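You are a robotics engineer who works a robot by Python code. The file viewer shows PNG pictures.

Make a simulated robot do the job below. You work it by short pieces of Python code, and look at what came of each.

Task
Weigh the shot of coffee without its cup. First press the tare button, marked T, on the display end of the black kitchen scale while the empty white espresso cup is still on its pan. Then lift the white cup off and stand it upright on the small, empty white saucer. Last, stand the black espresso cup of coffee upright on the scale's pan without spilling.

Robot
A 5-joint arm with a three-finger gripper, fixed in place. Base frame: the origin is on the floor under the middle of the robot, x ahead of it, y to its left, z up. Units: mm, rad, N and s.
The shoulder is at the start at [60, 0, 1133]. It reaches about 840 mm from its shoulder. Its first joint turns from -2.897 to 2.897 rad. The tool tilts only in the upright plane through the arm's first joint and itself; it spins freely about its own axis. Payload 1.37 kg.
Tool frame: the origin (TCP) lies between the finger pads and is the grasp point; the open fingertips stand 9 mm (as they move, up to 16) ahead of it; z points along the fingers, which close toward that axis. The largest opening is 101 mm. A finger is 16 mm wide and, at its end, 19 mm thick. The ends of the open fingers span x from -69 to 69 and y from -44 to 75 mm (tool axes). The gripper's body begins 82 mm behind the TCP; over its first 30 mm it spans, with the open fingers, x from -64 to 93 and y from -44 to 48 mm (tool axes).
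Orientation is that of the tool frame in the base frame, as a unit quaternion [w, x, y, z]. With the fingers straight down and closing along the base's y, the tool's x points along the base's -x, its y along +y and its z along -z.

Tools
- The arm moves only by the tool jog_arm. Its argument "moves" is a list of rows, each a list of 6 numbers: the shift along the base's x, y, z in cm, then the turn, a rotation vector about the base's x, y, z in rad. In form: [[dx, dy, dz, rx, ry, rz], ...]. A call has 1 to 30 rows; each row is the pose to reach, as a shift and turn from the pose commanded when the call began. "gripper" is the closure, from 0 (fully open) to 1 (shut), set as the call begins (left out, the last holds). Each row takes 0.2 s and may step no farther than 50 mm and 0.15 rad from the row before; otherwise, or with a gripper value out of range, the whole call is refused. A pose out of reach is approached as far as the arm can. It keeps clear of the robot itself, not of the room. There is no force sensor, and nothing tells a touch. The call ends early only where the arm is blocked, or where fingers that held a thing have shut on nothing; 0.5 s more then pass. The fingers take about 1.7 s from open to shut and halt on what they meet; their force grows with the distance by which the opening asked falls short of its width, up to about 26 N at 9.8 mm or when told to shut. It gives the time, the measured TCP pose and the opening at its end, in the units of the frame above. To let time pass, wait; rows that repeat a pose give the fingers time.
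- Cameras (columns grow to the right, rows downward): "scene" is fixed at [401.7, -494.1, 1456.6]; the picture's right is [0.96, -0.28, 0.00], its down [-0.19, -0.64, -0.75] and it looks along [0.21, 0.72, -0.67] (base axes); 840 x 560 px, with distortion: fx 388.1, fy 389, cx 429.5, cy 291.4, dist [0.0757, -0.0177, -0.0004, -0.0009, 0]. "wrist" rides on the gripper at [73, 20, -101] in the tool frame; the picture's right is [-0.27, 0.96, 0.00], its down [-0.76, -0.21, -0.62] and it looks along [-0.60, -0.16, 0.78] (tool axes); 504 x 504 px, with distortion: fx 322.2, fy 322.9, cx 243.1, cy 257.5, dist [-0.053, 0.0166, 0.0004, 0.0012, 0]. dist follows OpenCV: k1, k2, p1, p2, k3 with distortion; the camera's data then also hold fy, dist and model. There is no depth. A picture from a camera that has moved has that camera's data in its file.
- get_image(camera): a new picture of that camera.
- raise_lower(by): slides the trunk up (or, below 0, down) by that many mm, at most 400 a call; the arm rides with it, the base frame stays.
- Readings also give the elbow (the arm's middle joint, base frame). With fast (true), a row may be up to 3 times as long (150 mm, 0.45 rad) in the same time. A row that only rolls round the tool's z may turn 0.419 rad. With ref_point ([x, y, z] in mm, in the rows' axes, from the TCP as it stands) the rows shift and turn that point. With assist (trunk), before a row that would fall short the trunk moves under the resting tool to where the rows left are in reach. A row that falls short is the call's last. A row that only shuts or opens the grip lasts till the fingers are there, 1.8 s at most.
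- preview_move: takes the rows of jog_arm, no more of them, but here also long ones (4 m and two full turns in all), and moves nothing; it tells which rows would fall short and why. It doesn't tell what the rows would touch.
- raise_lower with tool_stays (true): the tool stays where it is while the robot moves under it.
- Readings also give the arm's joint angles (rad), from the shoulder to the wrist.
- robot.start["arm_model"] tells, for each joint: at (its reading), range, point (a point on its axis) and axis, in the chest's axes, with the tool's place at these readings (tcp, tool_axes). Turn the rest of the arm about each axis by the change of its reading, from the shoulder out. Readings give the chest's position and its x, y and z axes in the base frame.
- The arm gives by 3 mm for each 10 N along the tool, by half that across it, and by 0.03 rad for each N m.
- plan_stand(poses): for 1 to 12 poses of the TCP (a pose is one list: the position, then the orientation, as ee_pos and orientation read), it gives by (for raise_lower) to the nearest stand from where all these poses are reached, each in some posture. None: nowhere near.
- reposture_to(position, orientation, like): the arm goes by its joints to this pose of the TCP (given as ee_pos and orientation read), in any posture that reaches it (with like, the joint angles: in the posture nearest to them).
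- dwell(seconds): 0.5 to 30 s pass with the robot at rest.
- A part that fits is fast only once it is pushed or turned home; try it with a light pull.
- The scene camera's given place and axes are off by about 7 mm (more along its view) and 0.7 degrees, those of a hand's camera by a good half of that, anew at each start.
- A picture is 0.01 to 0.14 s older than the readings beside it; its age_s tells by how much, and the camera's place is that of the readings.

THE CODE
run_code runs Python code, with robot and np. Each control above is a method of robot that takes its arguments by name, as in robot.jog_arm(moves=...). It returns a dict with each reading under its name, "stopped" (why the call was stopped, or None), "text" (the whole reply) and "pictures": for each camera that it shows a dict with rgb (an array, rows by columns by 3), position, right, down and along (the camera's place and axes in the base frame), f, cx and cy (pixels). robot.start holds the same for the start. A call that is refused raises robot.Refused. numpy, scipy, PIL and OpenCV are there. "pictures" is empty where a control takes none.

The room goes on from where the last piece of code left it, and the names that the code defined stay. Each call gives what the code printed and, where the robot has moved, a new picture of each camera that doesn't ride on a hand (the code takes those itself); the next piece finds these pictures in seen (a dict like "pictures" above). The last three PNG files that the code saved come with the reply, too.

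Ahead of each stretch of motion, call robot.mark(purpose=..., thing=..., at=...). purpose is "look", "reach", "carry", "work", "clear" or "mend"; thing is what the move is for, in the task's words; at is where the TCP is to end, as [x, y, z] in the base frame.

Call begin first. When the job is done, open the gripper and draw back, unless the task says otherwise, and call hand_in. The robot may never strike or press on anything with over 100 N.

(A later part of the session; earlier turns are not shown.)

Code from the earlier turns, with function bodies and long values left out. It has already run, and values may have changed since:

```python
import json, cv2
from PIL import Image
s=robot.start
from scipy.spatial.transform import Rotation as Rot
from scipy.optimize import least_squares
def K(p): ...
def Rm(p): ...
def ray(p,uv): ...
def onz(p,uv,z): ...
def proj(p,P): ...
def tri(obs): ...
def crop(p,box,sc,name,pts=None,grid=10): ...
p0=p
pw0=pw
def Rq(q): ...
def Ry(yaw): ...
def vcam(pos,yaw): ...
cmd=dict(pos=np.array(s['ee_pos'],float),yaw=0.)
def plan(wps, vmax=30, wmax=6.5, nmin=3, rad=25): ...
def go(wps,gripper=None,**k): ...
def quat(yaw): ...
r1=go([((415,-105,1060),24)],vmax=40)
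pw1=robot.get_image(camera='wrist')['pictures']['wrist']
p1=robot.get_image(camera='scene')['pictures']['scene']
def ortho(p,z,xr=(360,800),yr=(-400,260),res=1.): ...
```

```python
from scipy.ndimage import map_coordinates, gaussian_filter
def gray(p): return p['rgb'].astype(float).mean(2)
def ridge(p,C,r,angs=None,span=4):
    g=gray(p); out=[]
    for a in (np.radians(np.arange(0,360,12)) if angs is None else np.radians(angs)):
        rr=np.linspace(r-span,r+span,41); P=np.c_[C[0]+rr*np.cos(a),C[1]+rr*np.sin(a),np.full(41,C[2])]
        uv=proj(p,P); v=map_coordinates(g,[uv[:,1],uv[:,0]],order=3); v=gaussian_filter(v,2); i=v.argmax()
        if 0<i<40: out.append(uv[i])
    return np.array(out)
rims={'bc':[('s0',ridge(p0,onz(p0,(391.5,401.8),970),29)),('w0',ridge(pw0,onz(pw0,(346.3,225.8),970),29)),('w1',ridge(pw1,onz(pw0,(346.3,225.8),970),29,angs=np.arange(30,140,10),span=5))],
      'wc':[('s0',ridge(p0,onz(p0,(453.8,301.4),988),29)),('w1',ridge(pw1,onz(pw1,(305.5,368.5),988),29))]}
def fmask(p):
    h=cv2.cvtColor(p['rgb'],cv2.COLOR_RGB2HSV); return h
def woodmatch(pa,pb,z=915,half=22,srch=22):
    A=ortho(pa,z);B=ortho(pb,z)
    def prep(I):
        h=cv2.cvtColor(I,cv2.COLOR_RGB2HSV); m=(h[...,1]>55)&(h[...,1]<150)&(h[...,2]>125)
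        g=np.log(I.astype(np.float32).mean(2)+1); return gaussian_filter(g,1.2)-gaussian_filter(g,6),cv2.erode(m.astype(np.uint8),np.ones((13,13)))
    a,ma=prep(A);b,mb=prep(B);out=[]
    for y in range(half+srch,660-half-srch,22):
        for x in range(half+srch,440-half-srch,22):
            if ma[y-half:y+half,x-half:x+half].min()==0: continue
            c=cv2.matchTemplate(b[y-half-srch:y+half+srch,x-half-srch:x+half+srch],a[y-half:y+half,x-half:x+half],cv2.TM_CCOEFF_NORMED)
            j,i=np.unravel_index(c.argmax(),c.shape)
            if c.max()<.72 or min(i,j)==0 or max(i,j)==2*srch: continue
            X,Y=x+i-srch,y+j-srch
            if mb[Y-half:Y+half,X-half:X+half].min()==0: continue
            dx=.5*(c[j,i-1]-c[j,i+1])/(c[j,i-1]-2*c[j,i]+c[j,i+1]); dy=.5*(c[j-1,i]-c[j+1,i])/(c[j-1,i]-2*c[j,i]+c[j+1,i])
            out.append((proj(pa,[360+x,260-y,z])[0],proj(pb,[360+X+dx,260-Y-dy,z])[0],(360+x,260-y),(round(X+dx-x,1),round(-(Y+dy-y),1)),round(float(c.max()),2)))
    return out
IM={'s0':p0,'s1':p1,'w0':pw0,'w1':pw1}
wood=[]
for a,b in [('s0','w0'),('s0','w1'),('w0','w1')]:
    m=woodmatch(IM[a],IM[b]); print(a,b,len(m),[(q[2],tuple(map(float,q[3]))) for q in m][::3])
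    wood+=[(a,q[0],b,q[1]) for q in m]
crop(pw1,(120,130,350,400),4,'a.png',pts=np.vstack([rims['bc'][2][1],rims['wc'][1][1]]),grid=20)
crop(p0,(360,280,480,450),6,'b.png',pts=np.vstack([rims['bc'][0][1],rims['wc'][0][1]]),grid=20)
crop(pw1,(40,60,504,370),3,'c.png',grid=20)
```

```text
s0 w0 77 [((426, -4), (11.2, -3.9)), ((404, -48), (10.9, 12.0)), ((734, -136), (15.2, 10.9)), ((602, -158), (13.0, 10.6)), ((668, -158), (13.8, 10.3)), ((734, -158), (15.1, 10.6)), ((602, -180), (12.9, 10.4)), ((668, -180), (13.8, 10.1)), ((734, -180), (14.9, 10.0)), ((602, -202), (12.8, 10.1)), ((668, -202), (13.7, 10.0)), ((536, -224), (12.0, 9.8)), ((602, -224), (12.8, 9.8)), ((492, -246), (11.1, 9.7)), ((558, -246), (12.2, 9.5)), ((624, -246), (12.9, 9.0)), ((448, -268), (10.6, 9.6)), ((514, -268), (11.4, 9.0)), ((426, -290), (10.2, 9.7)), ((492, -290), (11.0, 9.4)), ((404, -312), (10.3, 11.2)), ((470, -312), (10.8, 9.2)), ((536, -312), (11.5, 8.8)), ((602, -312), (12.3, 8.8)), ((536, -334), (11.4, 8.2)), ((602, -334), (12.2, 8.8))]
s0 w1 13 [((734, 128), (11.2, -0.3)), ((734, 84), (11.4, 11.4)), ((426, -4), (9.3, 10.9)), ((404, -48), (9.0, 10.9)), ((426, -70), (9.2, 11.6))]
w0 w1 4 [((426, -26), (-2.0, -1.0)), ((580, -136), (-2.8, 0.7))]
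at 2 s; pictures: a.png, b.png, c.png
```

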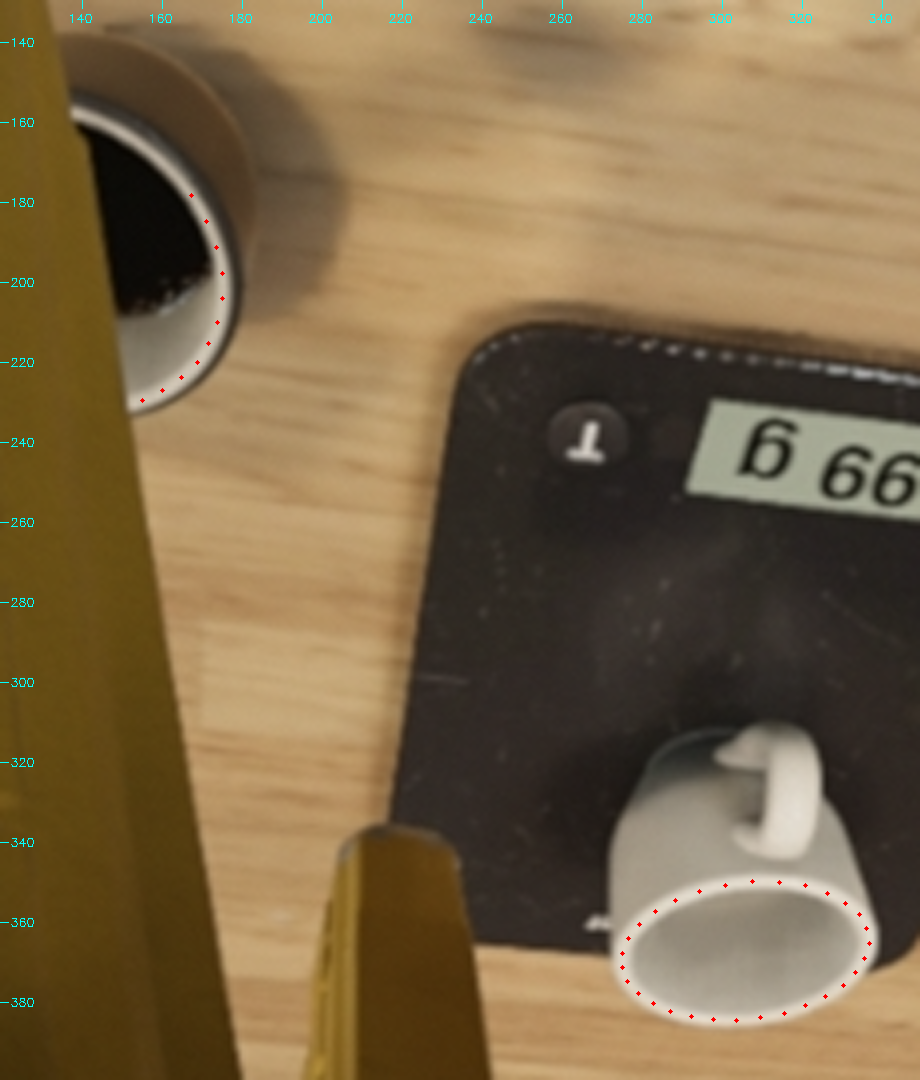

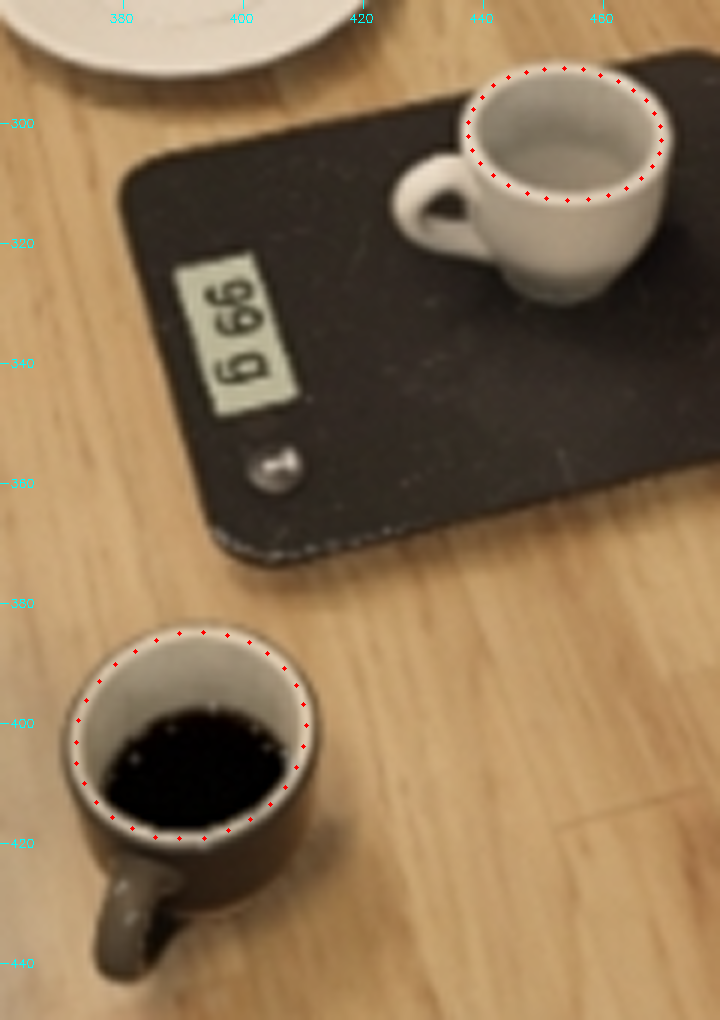

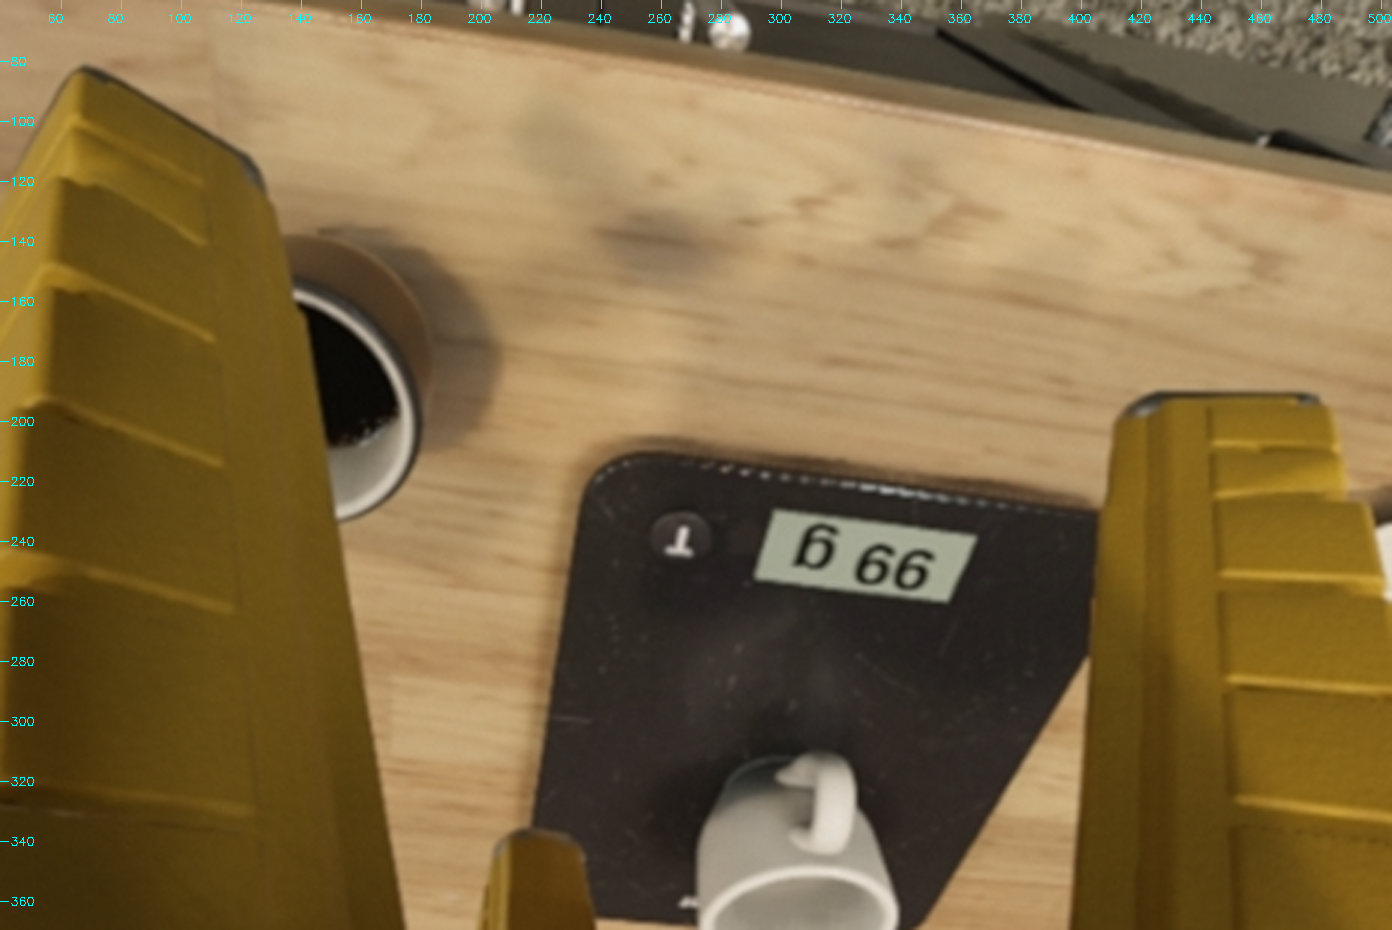

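```python
RD={'0':(s,np.array(s['ee_pos'],float),0.),'1':(r1,np.array([415,-105,1060.]),24.)}
def toolpose(k):
    r,c,y=RD[k]; return np.array(r['ee_pos'],float),Rq(r['orientation'])
PTS={'d1':[('s0',(388.4,324.1)),('w1',(365.7,238.2))],'d2':[('s0',(401.6,321.5)),('w1',(355.8,260.5))],
     'd3':[('s0',(409.4,345.6)),('w1',(290.8,252.5))],'d4':[('s0',(395.6,349.0)),('w1',(297.3,229.2))],
     'btn':[('s0',(405.9,356.6)),('w1',(266.7,240.0))],
     'h1':[('w0',(336,126)),('w1',(202,56.5))],'h2':[('w0',(390,112)),('w1',(283,70))]}
# finger corners: (image, tool angle, 'o'/'i', side, uv, sigma)
FIN=[('s0',330,'o',-1,(96,455.5),2),('s1',330,'o',-1,(327.3,370),1.2),('s1',330,'o',1,(316,365.5),1.2),
     ('s0',210,'o',1,(292.5,405),2),('s0',210,'o',-1,(302,387.5),2),('s1',210,'o',1,(407.5,323),1.5),('s0',210,'i',1,(279,406),2.5),('s1',210,'i',1,(397,326.5),1.5),
     ('w1',330,'o',1,(66.5,81),3),('w1',330,'i',1,(127,116),3),('w1',90,'o',-1,(482,191),3),('w1',90,'i',-1,(421,191),3),('w1',210,'i',0,(220,336.5),2)]
def fpt(a,r,z,w):
    a=np.radians(a); return np.array([r*np.cos(a)-w*np.sin(a),r*np.sin(a)+w*np.cos(a),z])
def corr(p,c,d=(0,0,0,0,0,0)):
    M=Rm(p); q=dict(p); q['position']=p['position']+M.T@np.array(c[:3])+np.array(d[:3])
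    M2=Rot.from_rotvec(np.radians(np.array(c[3:])+np.array(d[3:]))).as_matrix()@M; q['right'],q['down'],q['along']=M2; return q
def rays(p,uv):
    n=cv2.undistortPoints(np.array(uv,float).reshape(-1,1,2),K(p),np.array(p['dist']))[:,0]
    return np.c_[n,np.ones(len(n))]@Rm(p)
def onzs(p,uv,z):
    d=rays(p,uv); return p['position']+d*((z-p['position'][2])/d[:,2])[:,None]
RIM0={'bc':[445,-168,970,29],'wc':[590,-20,988,29]}
def solve(show=True):
    V={'S':np.zeros(6),'W':np.zeros(6),'zc':[915.],'fin':[74,3,57,9,8.],'led':[0,-50,-95.]}
    for k in IM:
        if k[0]=='w': V['n'+k[1:]]=np.zeros(6)
    for k,o in PTS.items(): V[k]=tri([(IM[a],uv) for a,uv in o])[0]
    for k in rims: V[k]=RIM0[k]
    keys=list(V); sz=np.cumsum([0]+[len(V[k]) for k in keys])
    un=lambda x:{k:x[sz[i]:sz[i+1]] for i,k in enumerate(keys)}
    def cams(v): return {k:(corr(IM[k],v['S']) if k[0]=='s' else corr(IM[k],v['W'],v['n'+k[1:]])) for k in IM}
    pairs={}
    for a,ua,b,ub in wood: pairs.setdefault((a,b),[]).append(np.r_[ua,ub])
    def f(x,dbg=False):
        v=un(x);C=cams(v);R={}
        R['prior']=np.r_[v['S']/[6,6,10,.6,.6,.6],v['W']/[3,3,5,.35,.35,.35],(v['fin']-[74,3,57,9,8])/[1,4,3,1,.5]]
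        R['n']=np.concatenate([v['n'+k[1:]]/[.8,.8,.8,.08,.08,.08] for k in IM if k[0]=='w'])
        R['pts']=np.concatenate([(proj(C[a],v[k])[0]-uv)/.5 for k,o in PTS.items() for a,uv in o])
        R['flat']=np.array([v[k][2]-v['d1'][2] for k in('d2','d3','d4')])/.2
        R['rim']=np.concatenate([(np.linalg.norm(onzs(C[a],uv,v[k][2])[:,:2]-v[k][:2],axis=1)-v[k][3])/.7 for k,o in rims.items() for a,uv in o])
        R['wood']=np.concatenate([((onzs(C[a],np.array(m)[:,:2],v['zc'][0])-onzs(C[b],np.array(m)[:,2:],v['zc'][0]))[:,:2]/[.6,1.2]).ravel() for (a,b),m in pairs.items()])
        F=[]
        for im,a,e,sd,uv,sg in FIN:
            t,Rr=toolpose(im[1:]); t=t+v['n'+im[1:]][:3]; fi=v['fin']; P=fpt(a,*(fi[:2] if e=='o' else fi[2:4]),sd*fi[4])
            F.append((proj(C[im],t+Rr@P)[0]-uv)/sg)
        for im,uv in [('s0',(125.5,324)),('s1',(361.7,280.7))]:
            t,Rr=toolpose(im[1:]); t=t+v['n'+im[1:]][:3]; F.append((proj(C[im],t+Rr@v['led'])[0]-uv)/.7)
        R['fin']=np.concatenate(F)
        return R if dbg else np.concatenate(list(R.values()))
    so=least_squares(f,np.concatenate([np.array(V[k],float) for k in keys]),loss='soft_l1',f_scale=1.5,diff_step=None,x_scale='jac')
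    v=un(so.x); sd=un(np.sqrt(np.diag(np.linalg.pinv(so.jac.T@so.jac))))
    if show:
        for k in keys: print(k,v[k].round(2),'+-',sd[k].round(1))
        R=f(so.x,True); print({k:round(float(np.sqrt((r**2).mean())),2) for k,r in R.items()}); print(R['fin'].round(1))
    return v,cams(v)
np.set_printoptions(suppress=True,linewidth=160)
v,C=solve()
```

```text
S [ 4.59 -3.17  7.27  0.06 -0.5   0.11] +- [1.9 1.9 2.8 0.1 0.2 0.2]
W [-3.11 -3.22  8.03  0.09  0.04 -0.05] +- [0.6 1.  1.5 0.1 0.2 0.2]
zc [907.18] +- [2.1]
fin [76.84 -0.74 61.65  8.86  7.75] +- [0.7 1.6 0.8 1.  0.4]
led [  -1.38  -44.27 -109.03] +- [0.8 1.1 1.9]
n0 [ 0.    0.59 -0.12 -0.07  0.02  0.02] +- [0.7 0.8 0.7 0.1 0.1 0.1]
n1 [-0.09 -0.65  0.11  0.08 -0.02 -0.02] +- [0.7 0.8 0.7 0.1 0.1 0.1]
d1 [482.01   9.39 925.49] +- [1.5 1.7 2.1]
d2 [506.88   9.72 925.48] +- [1.6 1.7 2.1]
d3 [506.62 -50.95 925.49] +- [1.5 1.4 2.1]
d4 [481.8  -51.43 925.49] +- [1.4 1.4 2.1]
btn [494.33 -75.28 928.66] +- [1.5 1.3 2.4]
h1 [ 380.02 -148.84  827.55] +- [1.1 1.1 3.2]
h2 [380.03 -76.84 827.44] +- [1.2 1.3 3.6]
bc [ 449.25 -174.9   963.37   27.49] +- [1.  1.  1.9 0.2]
wc [597.05 -20.87 980.88  28.58] +- [1.7 1.6 1.8 0.2]
{'prior': 1.05, 'n': 0.54, 'pts': 0.2, 'flat': 0.02, 'rim': 0.3, 'wood': 1.56, 'fin': 0.64}
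[-0.7  0.3 -0.  -0.3  0.2  0.6 -0.3  0.1 -0.2  0.4 -0.  -0.9 -0.9  0.9 -0.   0.9  1.   0.3  0.8 -0.6 -0.4  0.6 -0.6 -0.3  0.3  2.   0.   0.2 -0.2 -0.4]
at 2 s; pictures: none, as the robot has not moved
```

```python
robot.mark(purpose='reach',thing='tare button of the black kitchen scale',at=[456,-72,966])
r2=go([((452,-75,1000),24),((456,-72,966),24)],gripper=0.4,vmax=26)
def snap(k,r):
    IM['w'+k]=robot.get_image(camera='wrist')['pictures']['wrist']; IM['s'+k]=robot.get_image(camera='scene')['pictures']['scene']; RD[k]=(r,cmd['pos'].copy(),cmd['yaw'])
snap('2',r2)
crop(IM['w2'],(0,0,504,504),2,'a.png',grid=50,pts=proj(corr(IM['w2'],v['W']),[v[k] for k in('btn','d1','d2','d3','d4')]))
crop(IM['s2'],(330,280,450,390),9,'b.png')
```

```text
clock: 4.2
ee_pos: [456.2, -71.7, 965.6]
orientation: [-0.001, -0.207, 0.978, 0.0]
opening: 59.7
joint angles: [0.18, 0.597, 0.0, 1.908, 0.0, 0.641, -0.599]
elbow: [277.4, -38.8, 1390.9]
joints allow a turn about the tool's z of: [3.491, -2.269]
trunk travel left (down, up): [-532.0, 58.0]
chest position: [0.5, 0.3, 1132.2]
chest axes: [[1.0, 0.0, 0.0], [0.0, 1.0, -0.0005], [0.0, 0.0005, 1.0]]
at 4 s; pictures: scene, a.png, b.png
```

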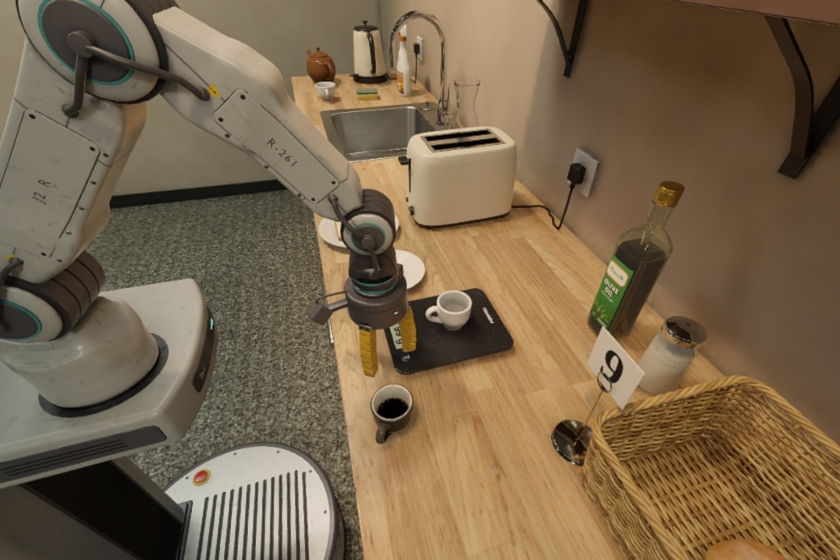

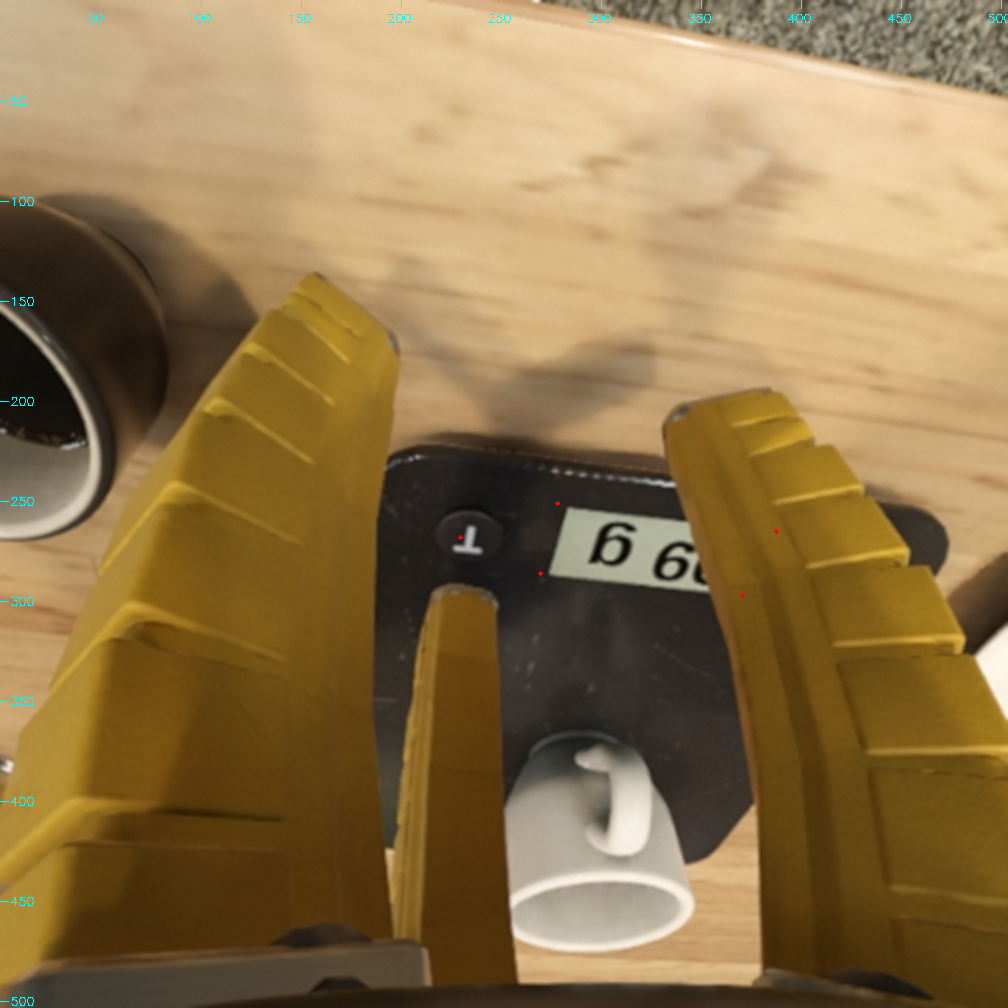

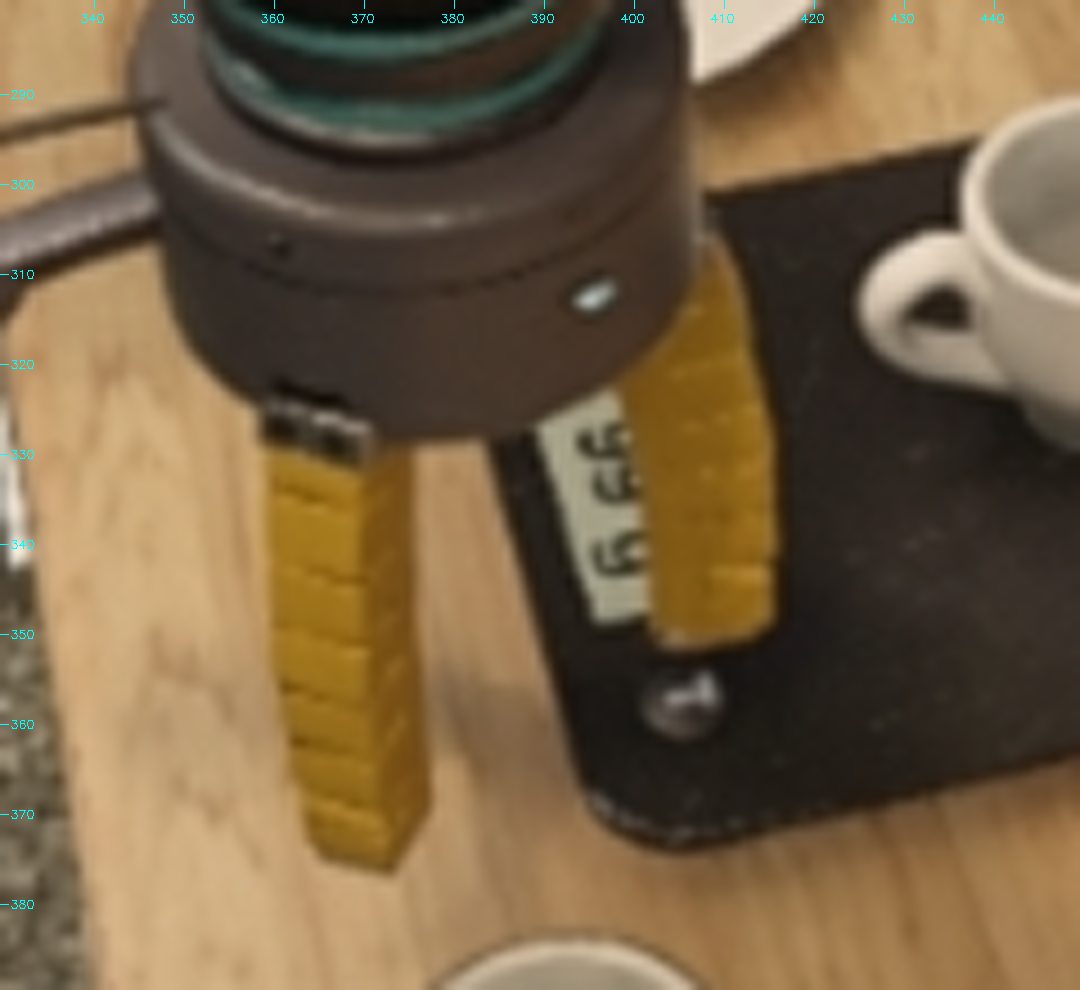

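```python
crop(IM['w2'],(195,235,315,325),9,'a.png')
crop(IM['w2'],(130,120,410,230),4,'b.png')
crop(IM['w2'],(240,355,360,485),8,'c.png')
```

```text
at 4 s; pictures: a.png, b.png, c.png
```

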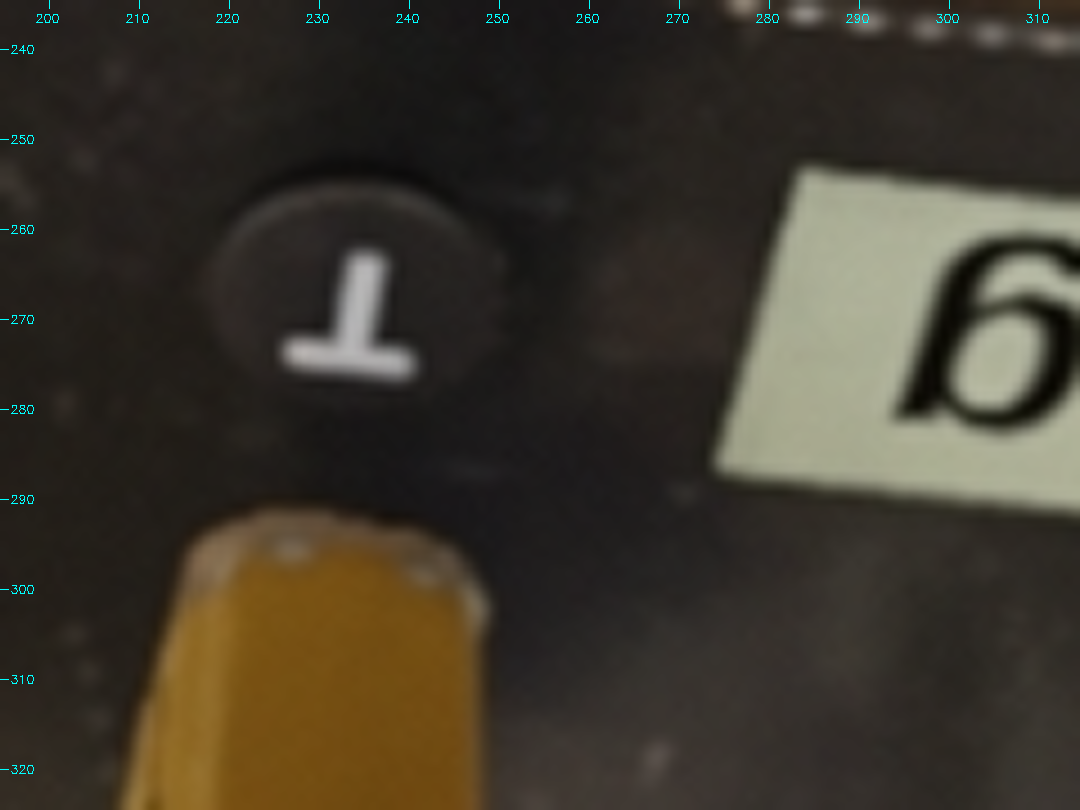

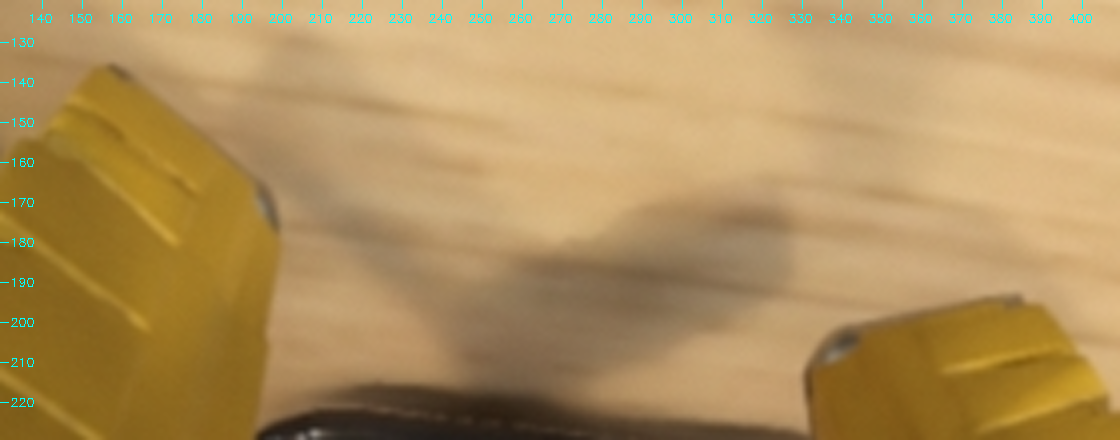

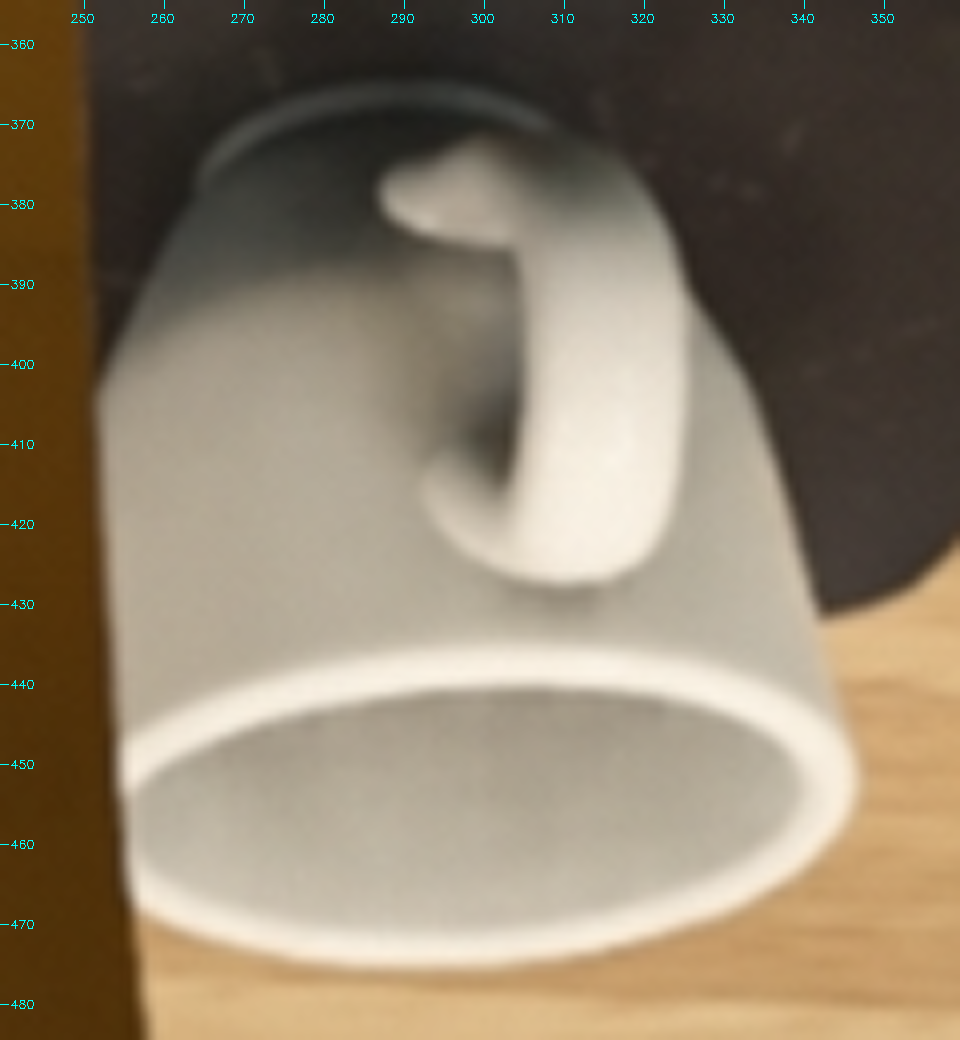

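```python
PTS['d4'].append(('w2',(283.3,252.8))); PTS['d3'].append(('w2',(273.6,286.9))); PTS['btn'].append(('w2',(234.3,269.2)))
c2=corr(IM['w2'],v['W'],(0,-2.5,0,0,0,0))
rims['wc'].append(('w2',np.array([(260,447.5),(270,442.6),(280,440),(290,438.4),(300,437.8),(310,437.8),(320,438.8),(330,441.2),(340,446.8),(343,452),(340,459),(330,466),(320,470),(310,472),(300,473),(290,473.2),(280,472.5),(270,470.5),(260,466)])))
rims['bc'].append(('w2',ridge(c2,v['bc'][:3],27.5,angs=np.arange(20,150,10),span=4)))
for a,b in [('s0','w2'),('w1','w2'),('w0','w2')]:
    m=woodmatch(IM[a],IM[b],z=910,half=16); print(a,b,len(m),[(q[2],tuple(map(float,q[3]))) for q in m])
    wood+=[(a,q[0],b,q[1]) for q in m]
C['w2']=c2
wood=[w for w in wood if np.linalg.norm(onz(C[w[0]],w[1],v['zc'][0])-onz(C[w[2]],w[3],v['zc'][0]))<3]
import inspect
FIN2=[('s2',330,'o',-1,(373,376.7),1),('s2',330,'o',1,(364.3,374.2),1),('s2',210,'o',1,(415,350),1.2),('s2',210,'i',1,(403,352.3),1.2),('s2',330,'i',-1,(377.7,368.5),1.5),
      ('w2',330,'o',1,(156,134.5),3),('w2',330,'i',1,(199,169),3),('w2',90,'o',-1,(387,193),3),('w2',90,'i',-1,(333,203),3),('w2',210,'i',0,(232,292),2)]
LED=[('s0',(125.5,324)),('s1',(361.7,280.7)),('s2',(395.5,312.3))]
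def solve(show=True):
    V={'S':np.zeros(6),'W':np.zeros(6),'zc':[908.],'fin':[74,3,57,9,8.],'fin2':[50,14,32,16,8.],'led':[0,-50,-95.]}
    for k in IM:
        if k[0]=='w': V['n'+k[1:]]=np.zeros(6)
    for k,o in PTS.items(): V[k]=tri([(IM[a],uv) for a,uv in o])[0]
    for k in rims: V[k]=RIM0[k]
    keys=list(V); sz=np.cumsum([0]+[len(V[k]) for k in keys])
    un=lambda x:{k:x[sz[i]:sz[i+1]] for i,k in enumerate(keys)}
    def cams(v): return {k:(corr(IM[k],v['S']) if k[0]=='s' else corr(IM[k],v['W'],v['n'+k[1:]])) for k in IM}
    pairs={}
    for a,ua,b,ub in wood: pairs.setdefault((a,b),[]).append(np.r_[ua,ub])
    def f(x,dbg=False):
        v=un(x);C=cams(v);R={}
        R['prior']=np.r_[v['S']/[6,6,10,.6,.6,.6],v['W']/[3,3,5,.35,.35,.35],(v['fin']-[74,3,57,9,8])/[1,4,3,1,.5],(v['fin2']-[50,14,32,15,8])/[5,4,3,1.5,.5]]
        R['n']=np.concatenate([(v['n'+k[1:]]-np.r_[.6*(RD[k[1:]][1]-RD[k[1:]][0]['ee_pos']),0,0,0])/[.8,.8,.8,.08,.08,.08] for k in IM if k[0]=='w'])
        R['pts']=np.concatenate([(proj(C[a],v[k])[0]-uv)/.4 for k,o in PTS.items() for a,uv in o])
        R['flat']=np.array([v[k][2]-v['d1'][2] for k in('d2','d3','d4')])/.2
        R['rim']=np.concatenate([(np.linalg.norm(onzs(C[a],uv,v[k][2])[:,:2]-v[k][:2],axis=1)-v[k][3])/.7 for k,o in rims.items() for a,uv in o])
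        R['wood']=np.concatenate([((onzs(C[a],np.array(m)[:,:2],v['zc'][0])-onzs(C[b],np.array(m)[:,2:],v['zc'][0]))[:,:2]/[.6,1.2]).ravel() for (a,b),m in pairs.items()])
        F=[]
        for FF,key in((FIN,'fin'),(FIN2,'fin2')):
          for im,a,e,sd,uv,sg in FF:
            t,Rr=toolpose(im[1:]); t=t+v['n'+im[1:]][:3]; fi=v[key]; P=fpt(a,*(fi[:2] if e=='o' else fi[2:4]),sd*fi[4])
            F.append((proj(C[im],t+Rr@P)[0]-uv)/sg)
        for im,uv in LED:
            t,Rr=toolpose(im[1:]); t=t+v['n'+im[1:]][:3]; F.append((proj(C[im],t+Rr@v['led'])[0]-uv)/.5)
        R['fin']=np.concatenate(F)
        return R if dbg else np.concatenate(list(R.values()))
    so=least_squares(f,np.concatenate([np.array(V[k],float) for k in keys]),loss='soft_l1',f_scale=1.5,x_scale='jac')
    v=un(so.x); sd=un(np.sqrt(np.diag(np.linalg.pinv(so.jac.T@so.jac))))
    if show:
        for k in keys: print(k,v[k].round(2),'+-',sd[k].round(1))
        R=f(so.x,True); print({k:round(float(np.sqrt((r**2).mean())),2) for k,r in R.items()}); print(R['fin'].round(1))
    return v,cams(v)
v,C=solve()
t,Rr=toolpose('2'); t=t+v['n2'][:3]; fi=v['fin2']
print('tip in/out',t+Rr@fpt(210,fi[2],fi[3],0),t+Rr@fpt(210,fi[0],fi[1],0))
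```

```text
s0 w2 6 [((398, 2), (11.3, 6.3)), ((398, -20), (11.4, 10.8)), ((398, -42), (11.0, 10.7)), ((398, -64), (11.0, 9.8)), ((398, -86), (11.3, 9.2)), ((398, -108), (11.9, 9.3))]
w1 w2 5 [((420, 24), (0.3, -9.5)), ((420, 2), (0.9, 3.4)), ((420, -20), (0.8, 2.7)), ((420, -42), (0.7, 0.8)), ((420, -64), (0.9, 1.6))]
w0 w2 5 [((420, 2), (-2.0, 15.3)), ((420, -20), (-2.3, 0.2)), ((420, -42), (-2.4, -0.7)), ((420, -64), (-2.3, -0.7)), ((420, -86), (-2.2, -0.1))]
S [ 5.93 -2.43  5.28  0.01 -0.45  0.04] +- [1.6 1.6 2.2 0.1 0.2 0.2]
W [-3.48 -3.79  7.66  0.05  0.09 -0.08] +- [0.5 0.8 1.2 0.1 0.2 0.2]
zc [906.08] +- [1.5]
fin [77.42  0.01 62.09  9.27  7.87] +- [0.6 1.4 0.7 0.9 0.4]
fin2 [51.68 11.36 33.07 14.28  7.68] +- [0.7 1.6 0.7 1.2 0.4]
led [  -1.27  -44.96 -109.11] +- [0.6 0.7 1.5]
n0 [ 0.13  0.21  0.26 -0.04 -0.01  0.04] +- [0.7 0.7 0.7 0.1 0.1 0.1]
n1 [ 0.35 -0.51  0.27  0.09 -0.08 -0.02] +- [0.5 0.8 0.6 0.1 0.1 0.1]
n2 [-0.34 -1.69  0.4  -0.04  0.11 -0.02] +- [0.6 0.9 0.6 0.1 0.1 0.1]
d1 [482.4    9.81 924.41] +- [1.  1.3 1.5]
d2 [507.39  10.14 924.4 ] +- [1.1 1.3 1.5]
d3 [507.02 -50.98 924.42] +- [1.  1.1 1.5]
d4 [482.16 -51.11 924.41] +- [0.9 1.1 1.5]
btn [494.69 -75.3  927.44] +- [1.  1.  1.6]
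h1 [ 379.77 -149.18  826.45] +- [0.9 0.9 2.5]
h2 [379.8  -76.92 826.31] +- [0.9 1.1 2.9]
bc [ 449.5  -175.33  962.55   27.6 ] +- [0.7 0.8 1.4 0.1]
wc [597.98 -20.65 980.04  28.68] +- [1.1 1.3 1.4 0.1]
{'prior': 1.04, 'n': 0.76, 'pts': 0.34, 'flat': 0.03, 'rim': 0.34, 'wood': 0.27, 'fin': 0.66}
[-0.3  0.2  0.1 -0.3  0.2  0.6 -0.  -0.   0.1  0.2  0.1 -1.  -0.7  0.7  0.1  0.7  1.5  0.5  1.1 -0.3 -0.2  0.7 -0.2 -0.   0.6  2.5 -0.4  0.  -0.7 -0.2 -0.9
 -0.1 -0.2  0.2  0.1  0.1 -0.7 -0.3  0.1 -0.2 -1.  -0.3 -0.8 -0.9 -0.3  0.5  0.  -0.1 -0.1 -0.9  0.1  1.6]
tip in/out [488.72029196 -76.90841594 951.64966072] [507.22816234 -78.88410299 954.53657704]
at 4 s; pictures: none, as the robot has not moved
```

```python
robot.mark(purpose='work',thing='tare button of the black kitchen scale',at=[457.5,-70.2,939])
r3=go([((457.5,-70.2,950),24),((457.5,-70.2,939),24)],vmax=9,rad=6)
snap('3',r3)
crop(IM['w3'],(130,180,430,400),4,'a.png',grid=20)
crop(IM['s3'],(330,290,450,400),9,'b.png')
```

```text
clock: 5.4
ee_pos: [458.9, -69.8, 943.7]
orientation: [0.005, -0.207, 0.978, -0.002]
opening: 59.9
joint angles: [0.175, 0.649, 0.0, 1.925, 0.0, 0.56, -0.59]
elbow: [289.9, -37.1, 1377.4]
joints allow a turn about the tool's z of: [3.491, -2.269]
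trunk travel left (down, up): [-532.0, 58.0]
chest position: [-0.0, 0.2, 1132.3]
chest axes: [[1.0, -0.0001, 0.0005], [0.0001, 1.0, -0.0005], [-0.0005, 0.0005, 1.0]]
at 5 s; pictures: scene, a.png, b.png
```

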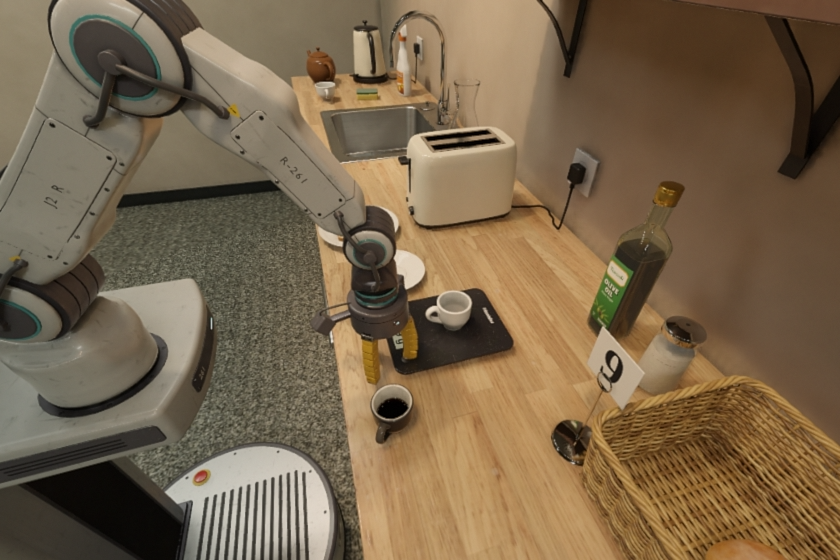

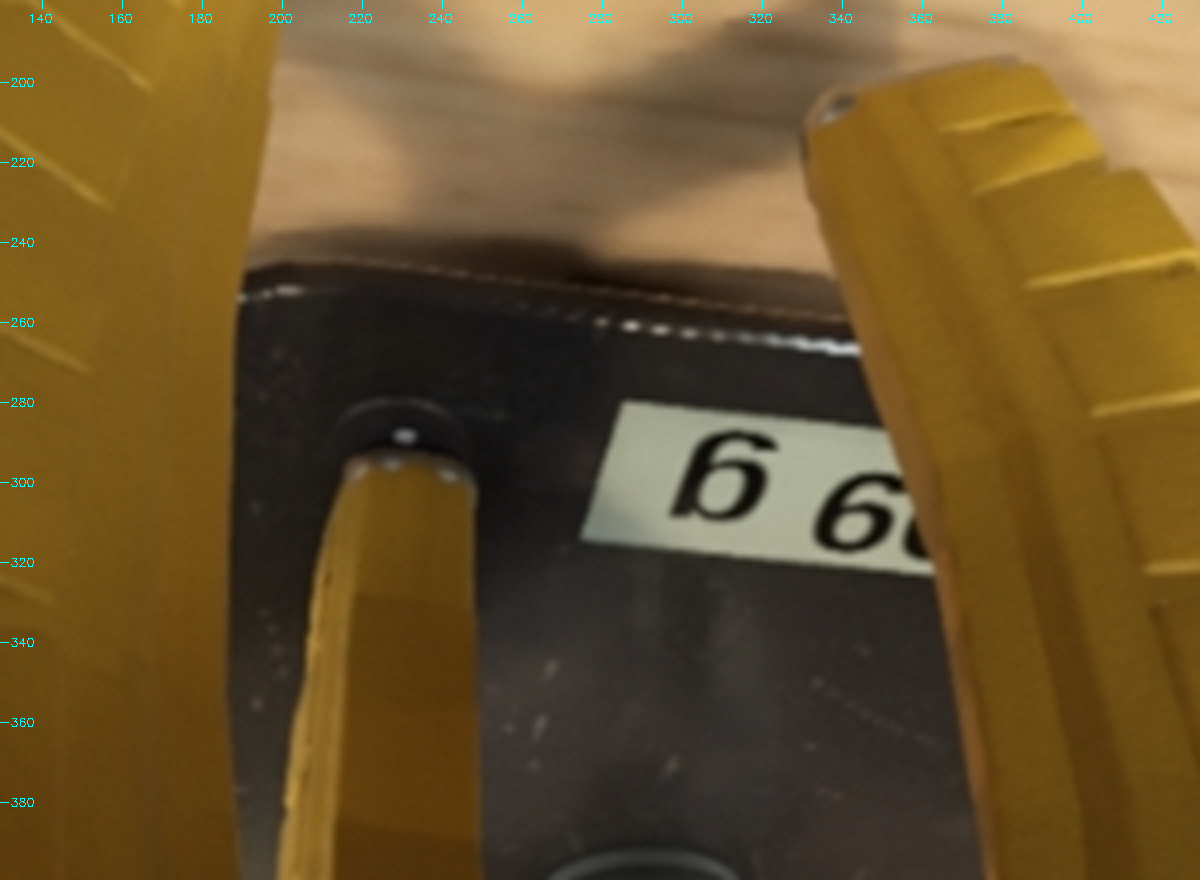

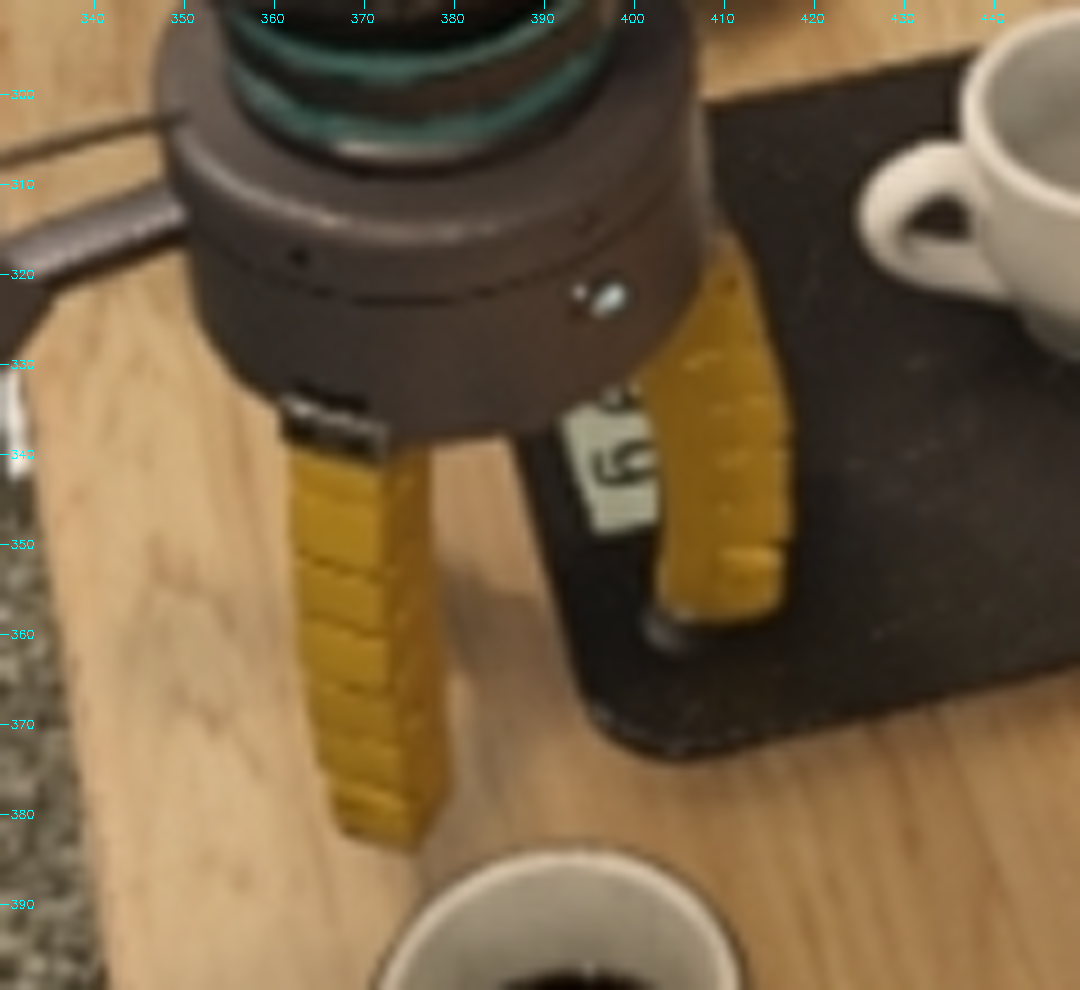

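```python
robot.mark(purpose='clear',thing='tare button of the black kitchen scale',at=[465,-67,995])
r4=go([((457.5,-70.2,970),24),((465,-67,995),24)],vmax=22,rad=12)
snap('4',r4)
crop(IM['w4'],(0,0,504,504),2,'a.png',grid=50)
```

```text
clock: 6.6
ee_pos: [466.7, -66.7, 996.3]
orientation: [0.0, -0.207, 0.978, 0.0]
opening: 59.7
joint angles: [0.164, 0.555, 0.0, 1.843, 0.0, 0.745, -0.581]
elbow: [265.1, -33.5, 1402.0]
joints allow a turn about the tool's z of: [3.491, -2.269]
trunk travel left (down, up): [-532.0, 58.0]
chest position: [0.5, 0.3, 1132.1]
chest axes: [[1.0, 0.0, 0.0], [0.0, 1.0, -0.0005], [0.0, 0.0005, 1.0]]
at 7 s; pictures: scene, a.png
```

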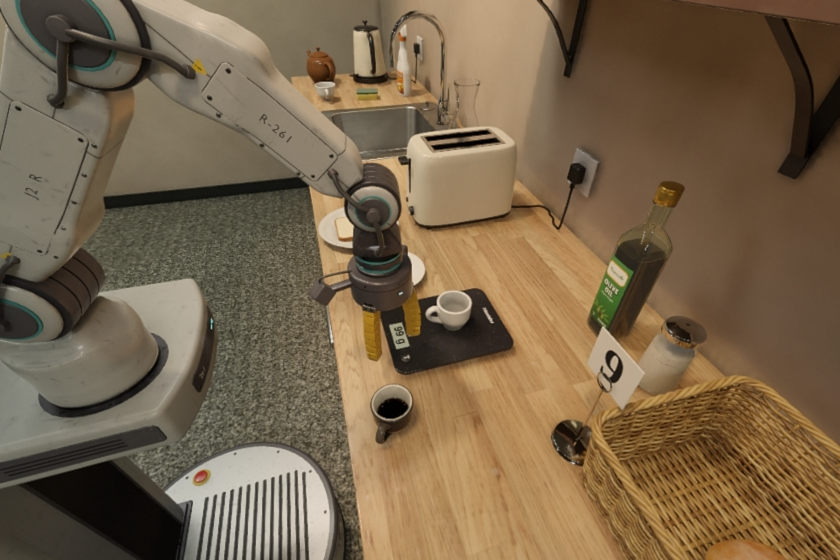

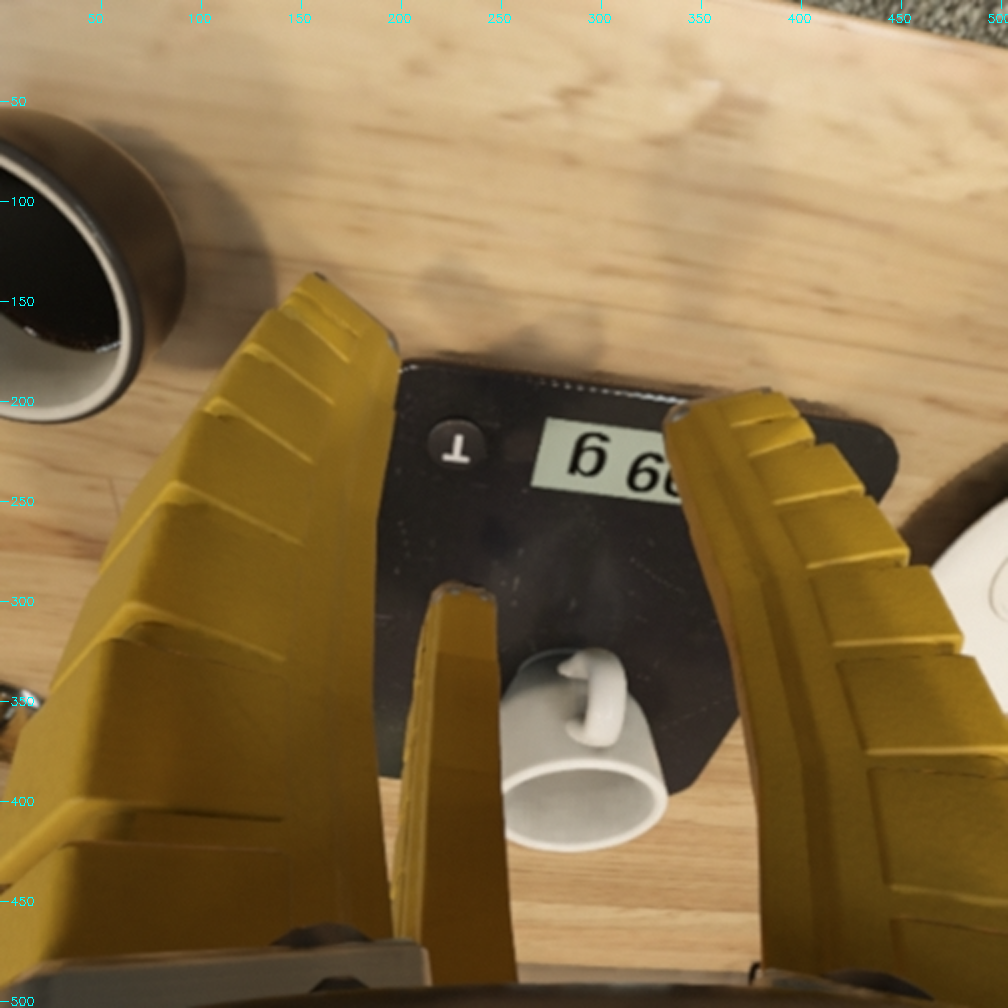

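```python
r=robot.dwell(seconds=1.0); print(r['text'])
q=robot.get_image(camera='wrist')['pictures']['wrist']
def quad(p,cam):
    g=gray(p); out=[]
    def edge(A,B,t0,t1):
        P=[]
        for t in np.linspace(t0,t1,12):
            c=A+(B-A)*t; n=np.array([-(B-A)[1],(B-A)[0]]); n/=np.linalg.norm(n); ss=np.linspace(-5,5,101); uv=c+ss[:,None]*n
            val=gaussian_filter(map_coordinates(g,[uv[:,1],uv[:,0]],order=3),4); d=np.gradient(val)
            d=d*np.sign(np.dot(cen-c,n)); P.append(uv[d.argmax()])
        vx,vy,x0,y0=cv2.fitLine(np.array(P,np.float32),cv2.DIST_HUBER,0,.01,.01).ravel(); return np.cross([x0,y0,1],[x0+vx,y0+vy,1])
    d1,d2,d3,d4=proj(cam,[v[k] for k in('d1','d2','d3','d4')]); cen=(d1+d3)/2
    a=edge(d3,d4,.2,.8); b=edge(d4,d1,.08,.55); c=edge(d3,d2,.08,.55)
    X=np.cross(a,b);Y=np.cross(a,c); return X[:2]/X[2],Y[:2]/Y[2]
ims=[]
for k in('2','3','4'):
    cam=corr(IM['w'+k],v['W']); a,b=quad(IM['w'+k],cam); print(k,a,b,proj(cam,[v['d4'],v['d3']]).round(1).tolist())
    if k!='2': PTS['d4'].append(('w'+k,tuple(a))); PTS['d3'].append(('w'+k,tuple(b)))
    off=(v['d4']-onz(cam,a,v['d4'][2])+v['d3']-onz(cam,b,v['d3'][2]))/2; cam['position']=cam['position']+off
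    I=ortho(cam,927.4,xr=(475,520),yr=(-95,-45),res=.1).copy()
    for x in range(475,520,5): cv2.line(I,((x-475)*10,0),((x-475)*10,500),(0,90,90),1)
    ims.append(np.clip(255*(I/255.)**.6,0,255).astype(np.uint8))
Image.fromarray(np.hstack(ims)).save('a.png')
crop(q,(180,160,420,300),4,'b.png',grid=20)
```

```text
clock: 7.6
ee_pos: [466.7, -66.9, 995.9]
orientation: [-0.001, -0.207, 0.978, 0.001]
opening: 59.7
joint angles: [0.164, 0.557, 0.0, 1.843, 0.0, 0.745, -0.581]
elbow: [265.1, -33.5, 1402.0]
trunk travel left (down, up): [-532.0, 58.0]
chest position: [0.5, 0.3, 1132.2]
chest axes: [[1.0, 0.0, 0.0], [0.0, 1.0, -0.0005], [0.0, 0.0005, 1.0]]
2 [283.15943138 253.38948306] [273.9356252 286.9836568] [[279.6, 252.2], [270.3, 286.5]]
3 [285.1767806  279.77319455] [274.59600457 314.34802364] [[283.7, 280.9], [273.0, 316.2]]
4 [272.98806853 208.41663633] [264.61904149 242.43044032] [[270.4, 208.4], [262.7, 242.9]]
at 8 s; pictures: scene, a.png, b.png
```

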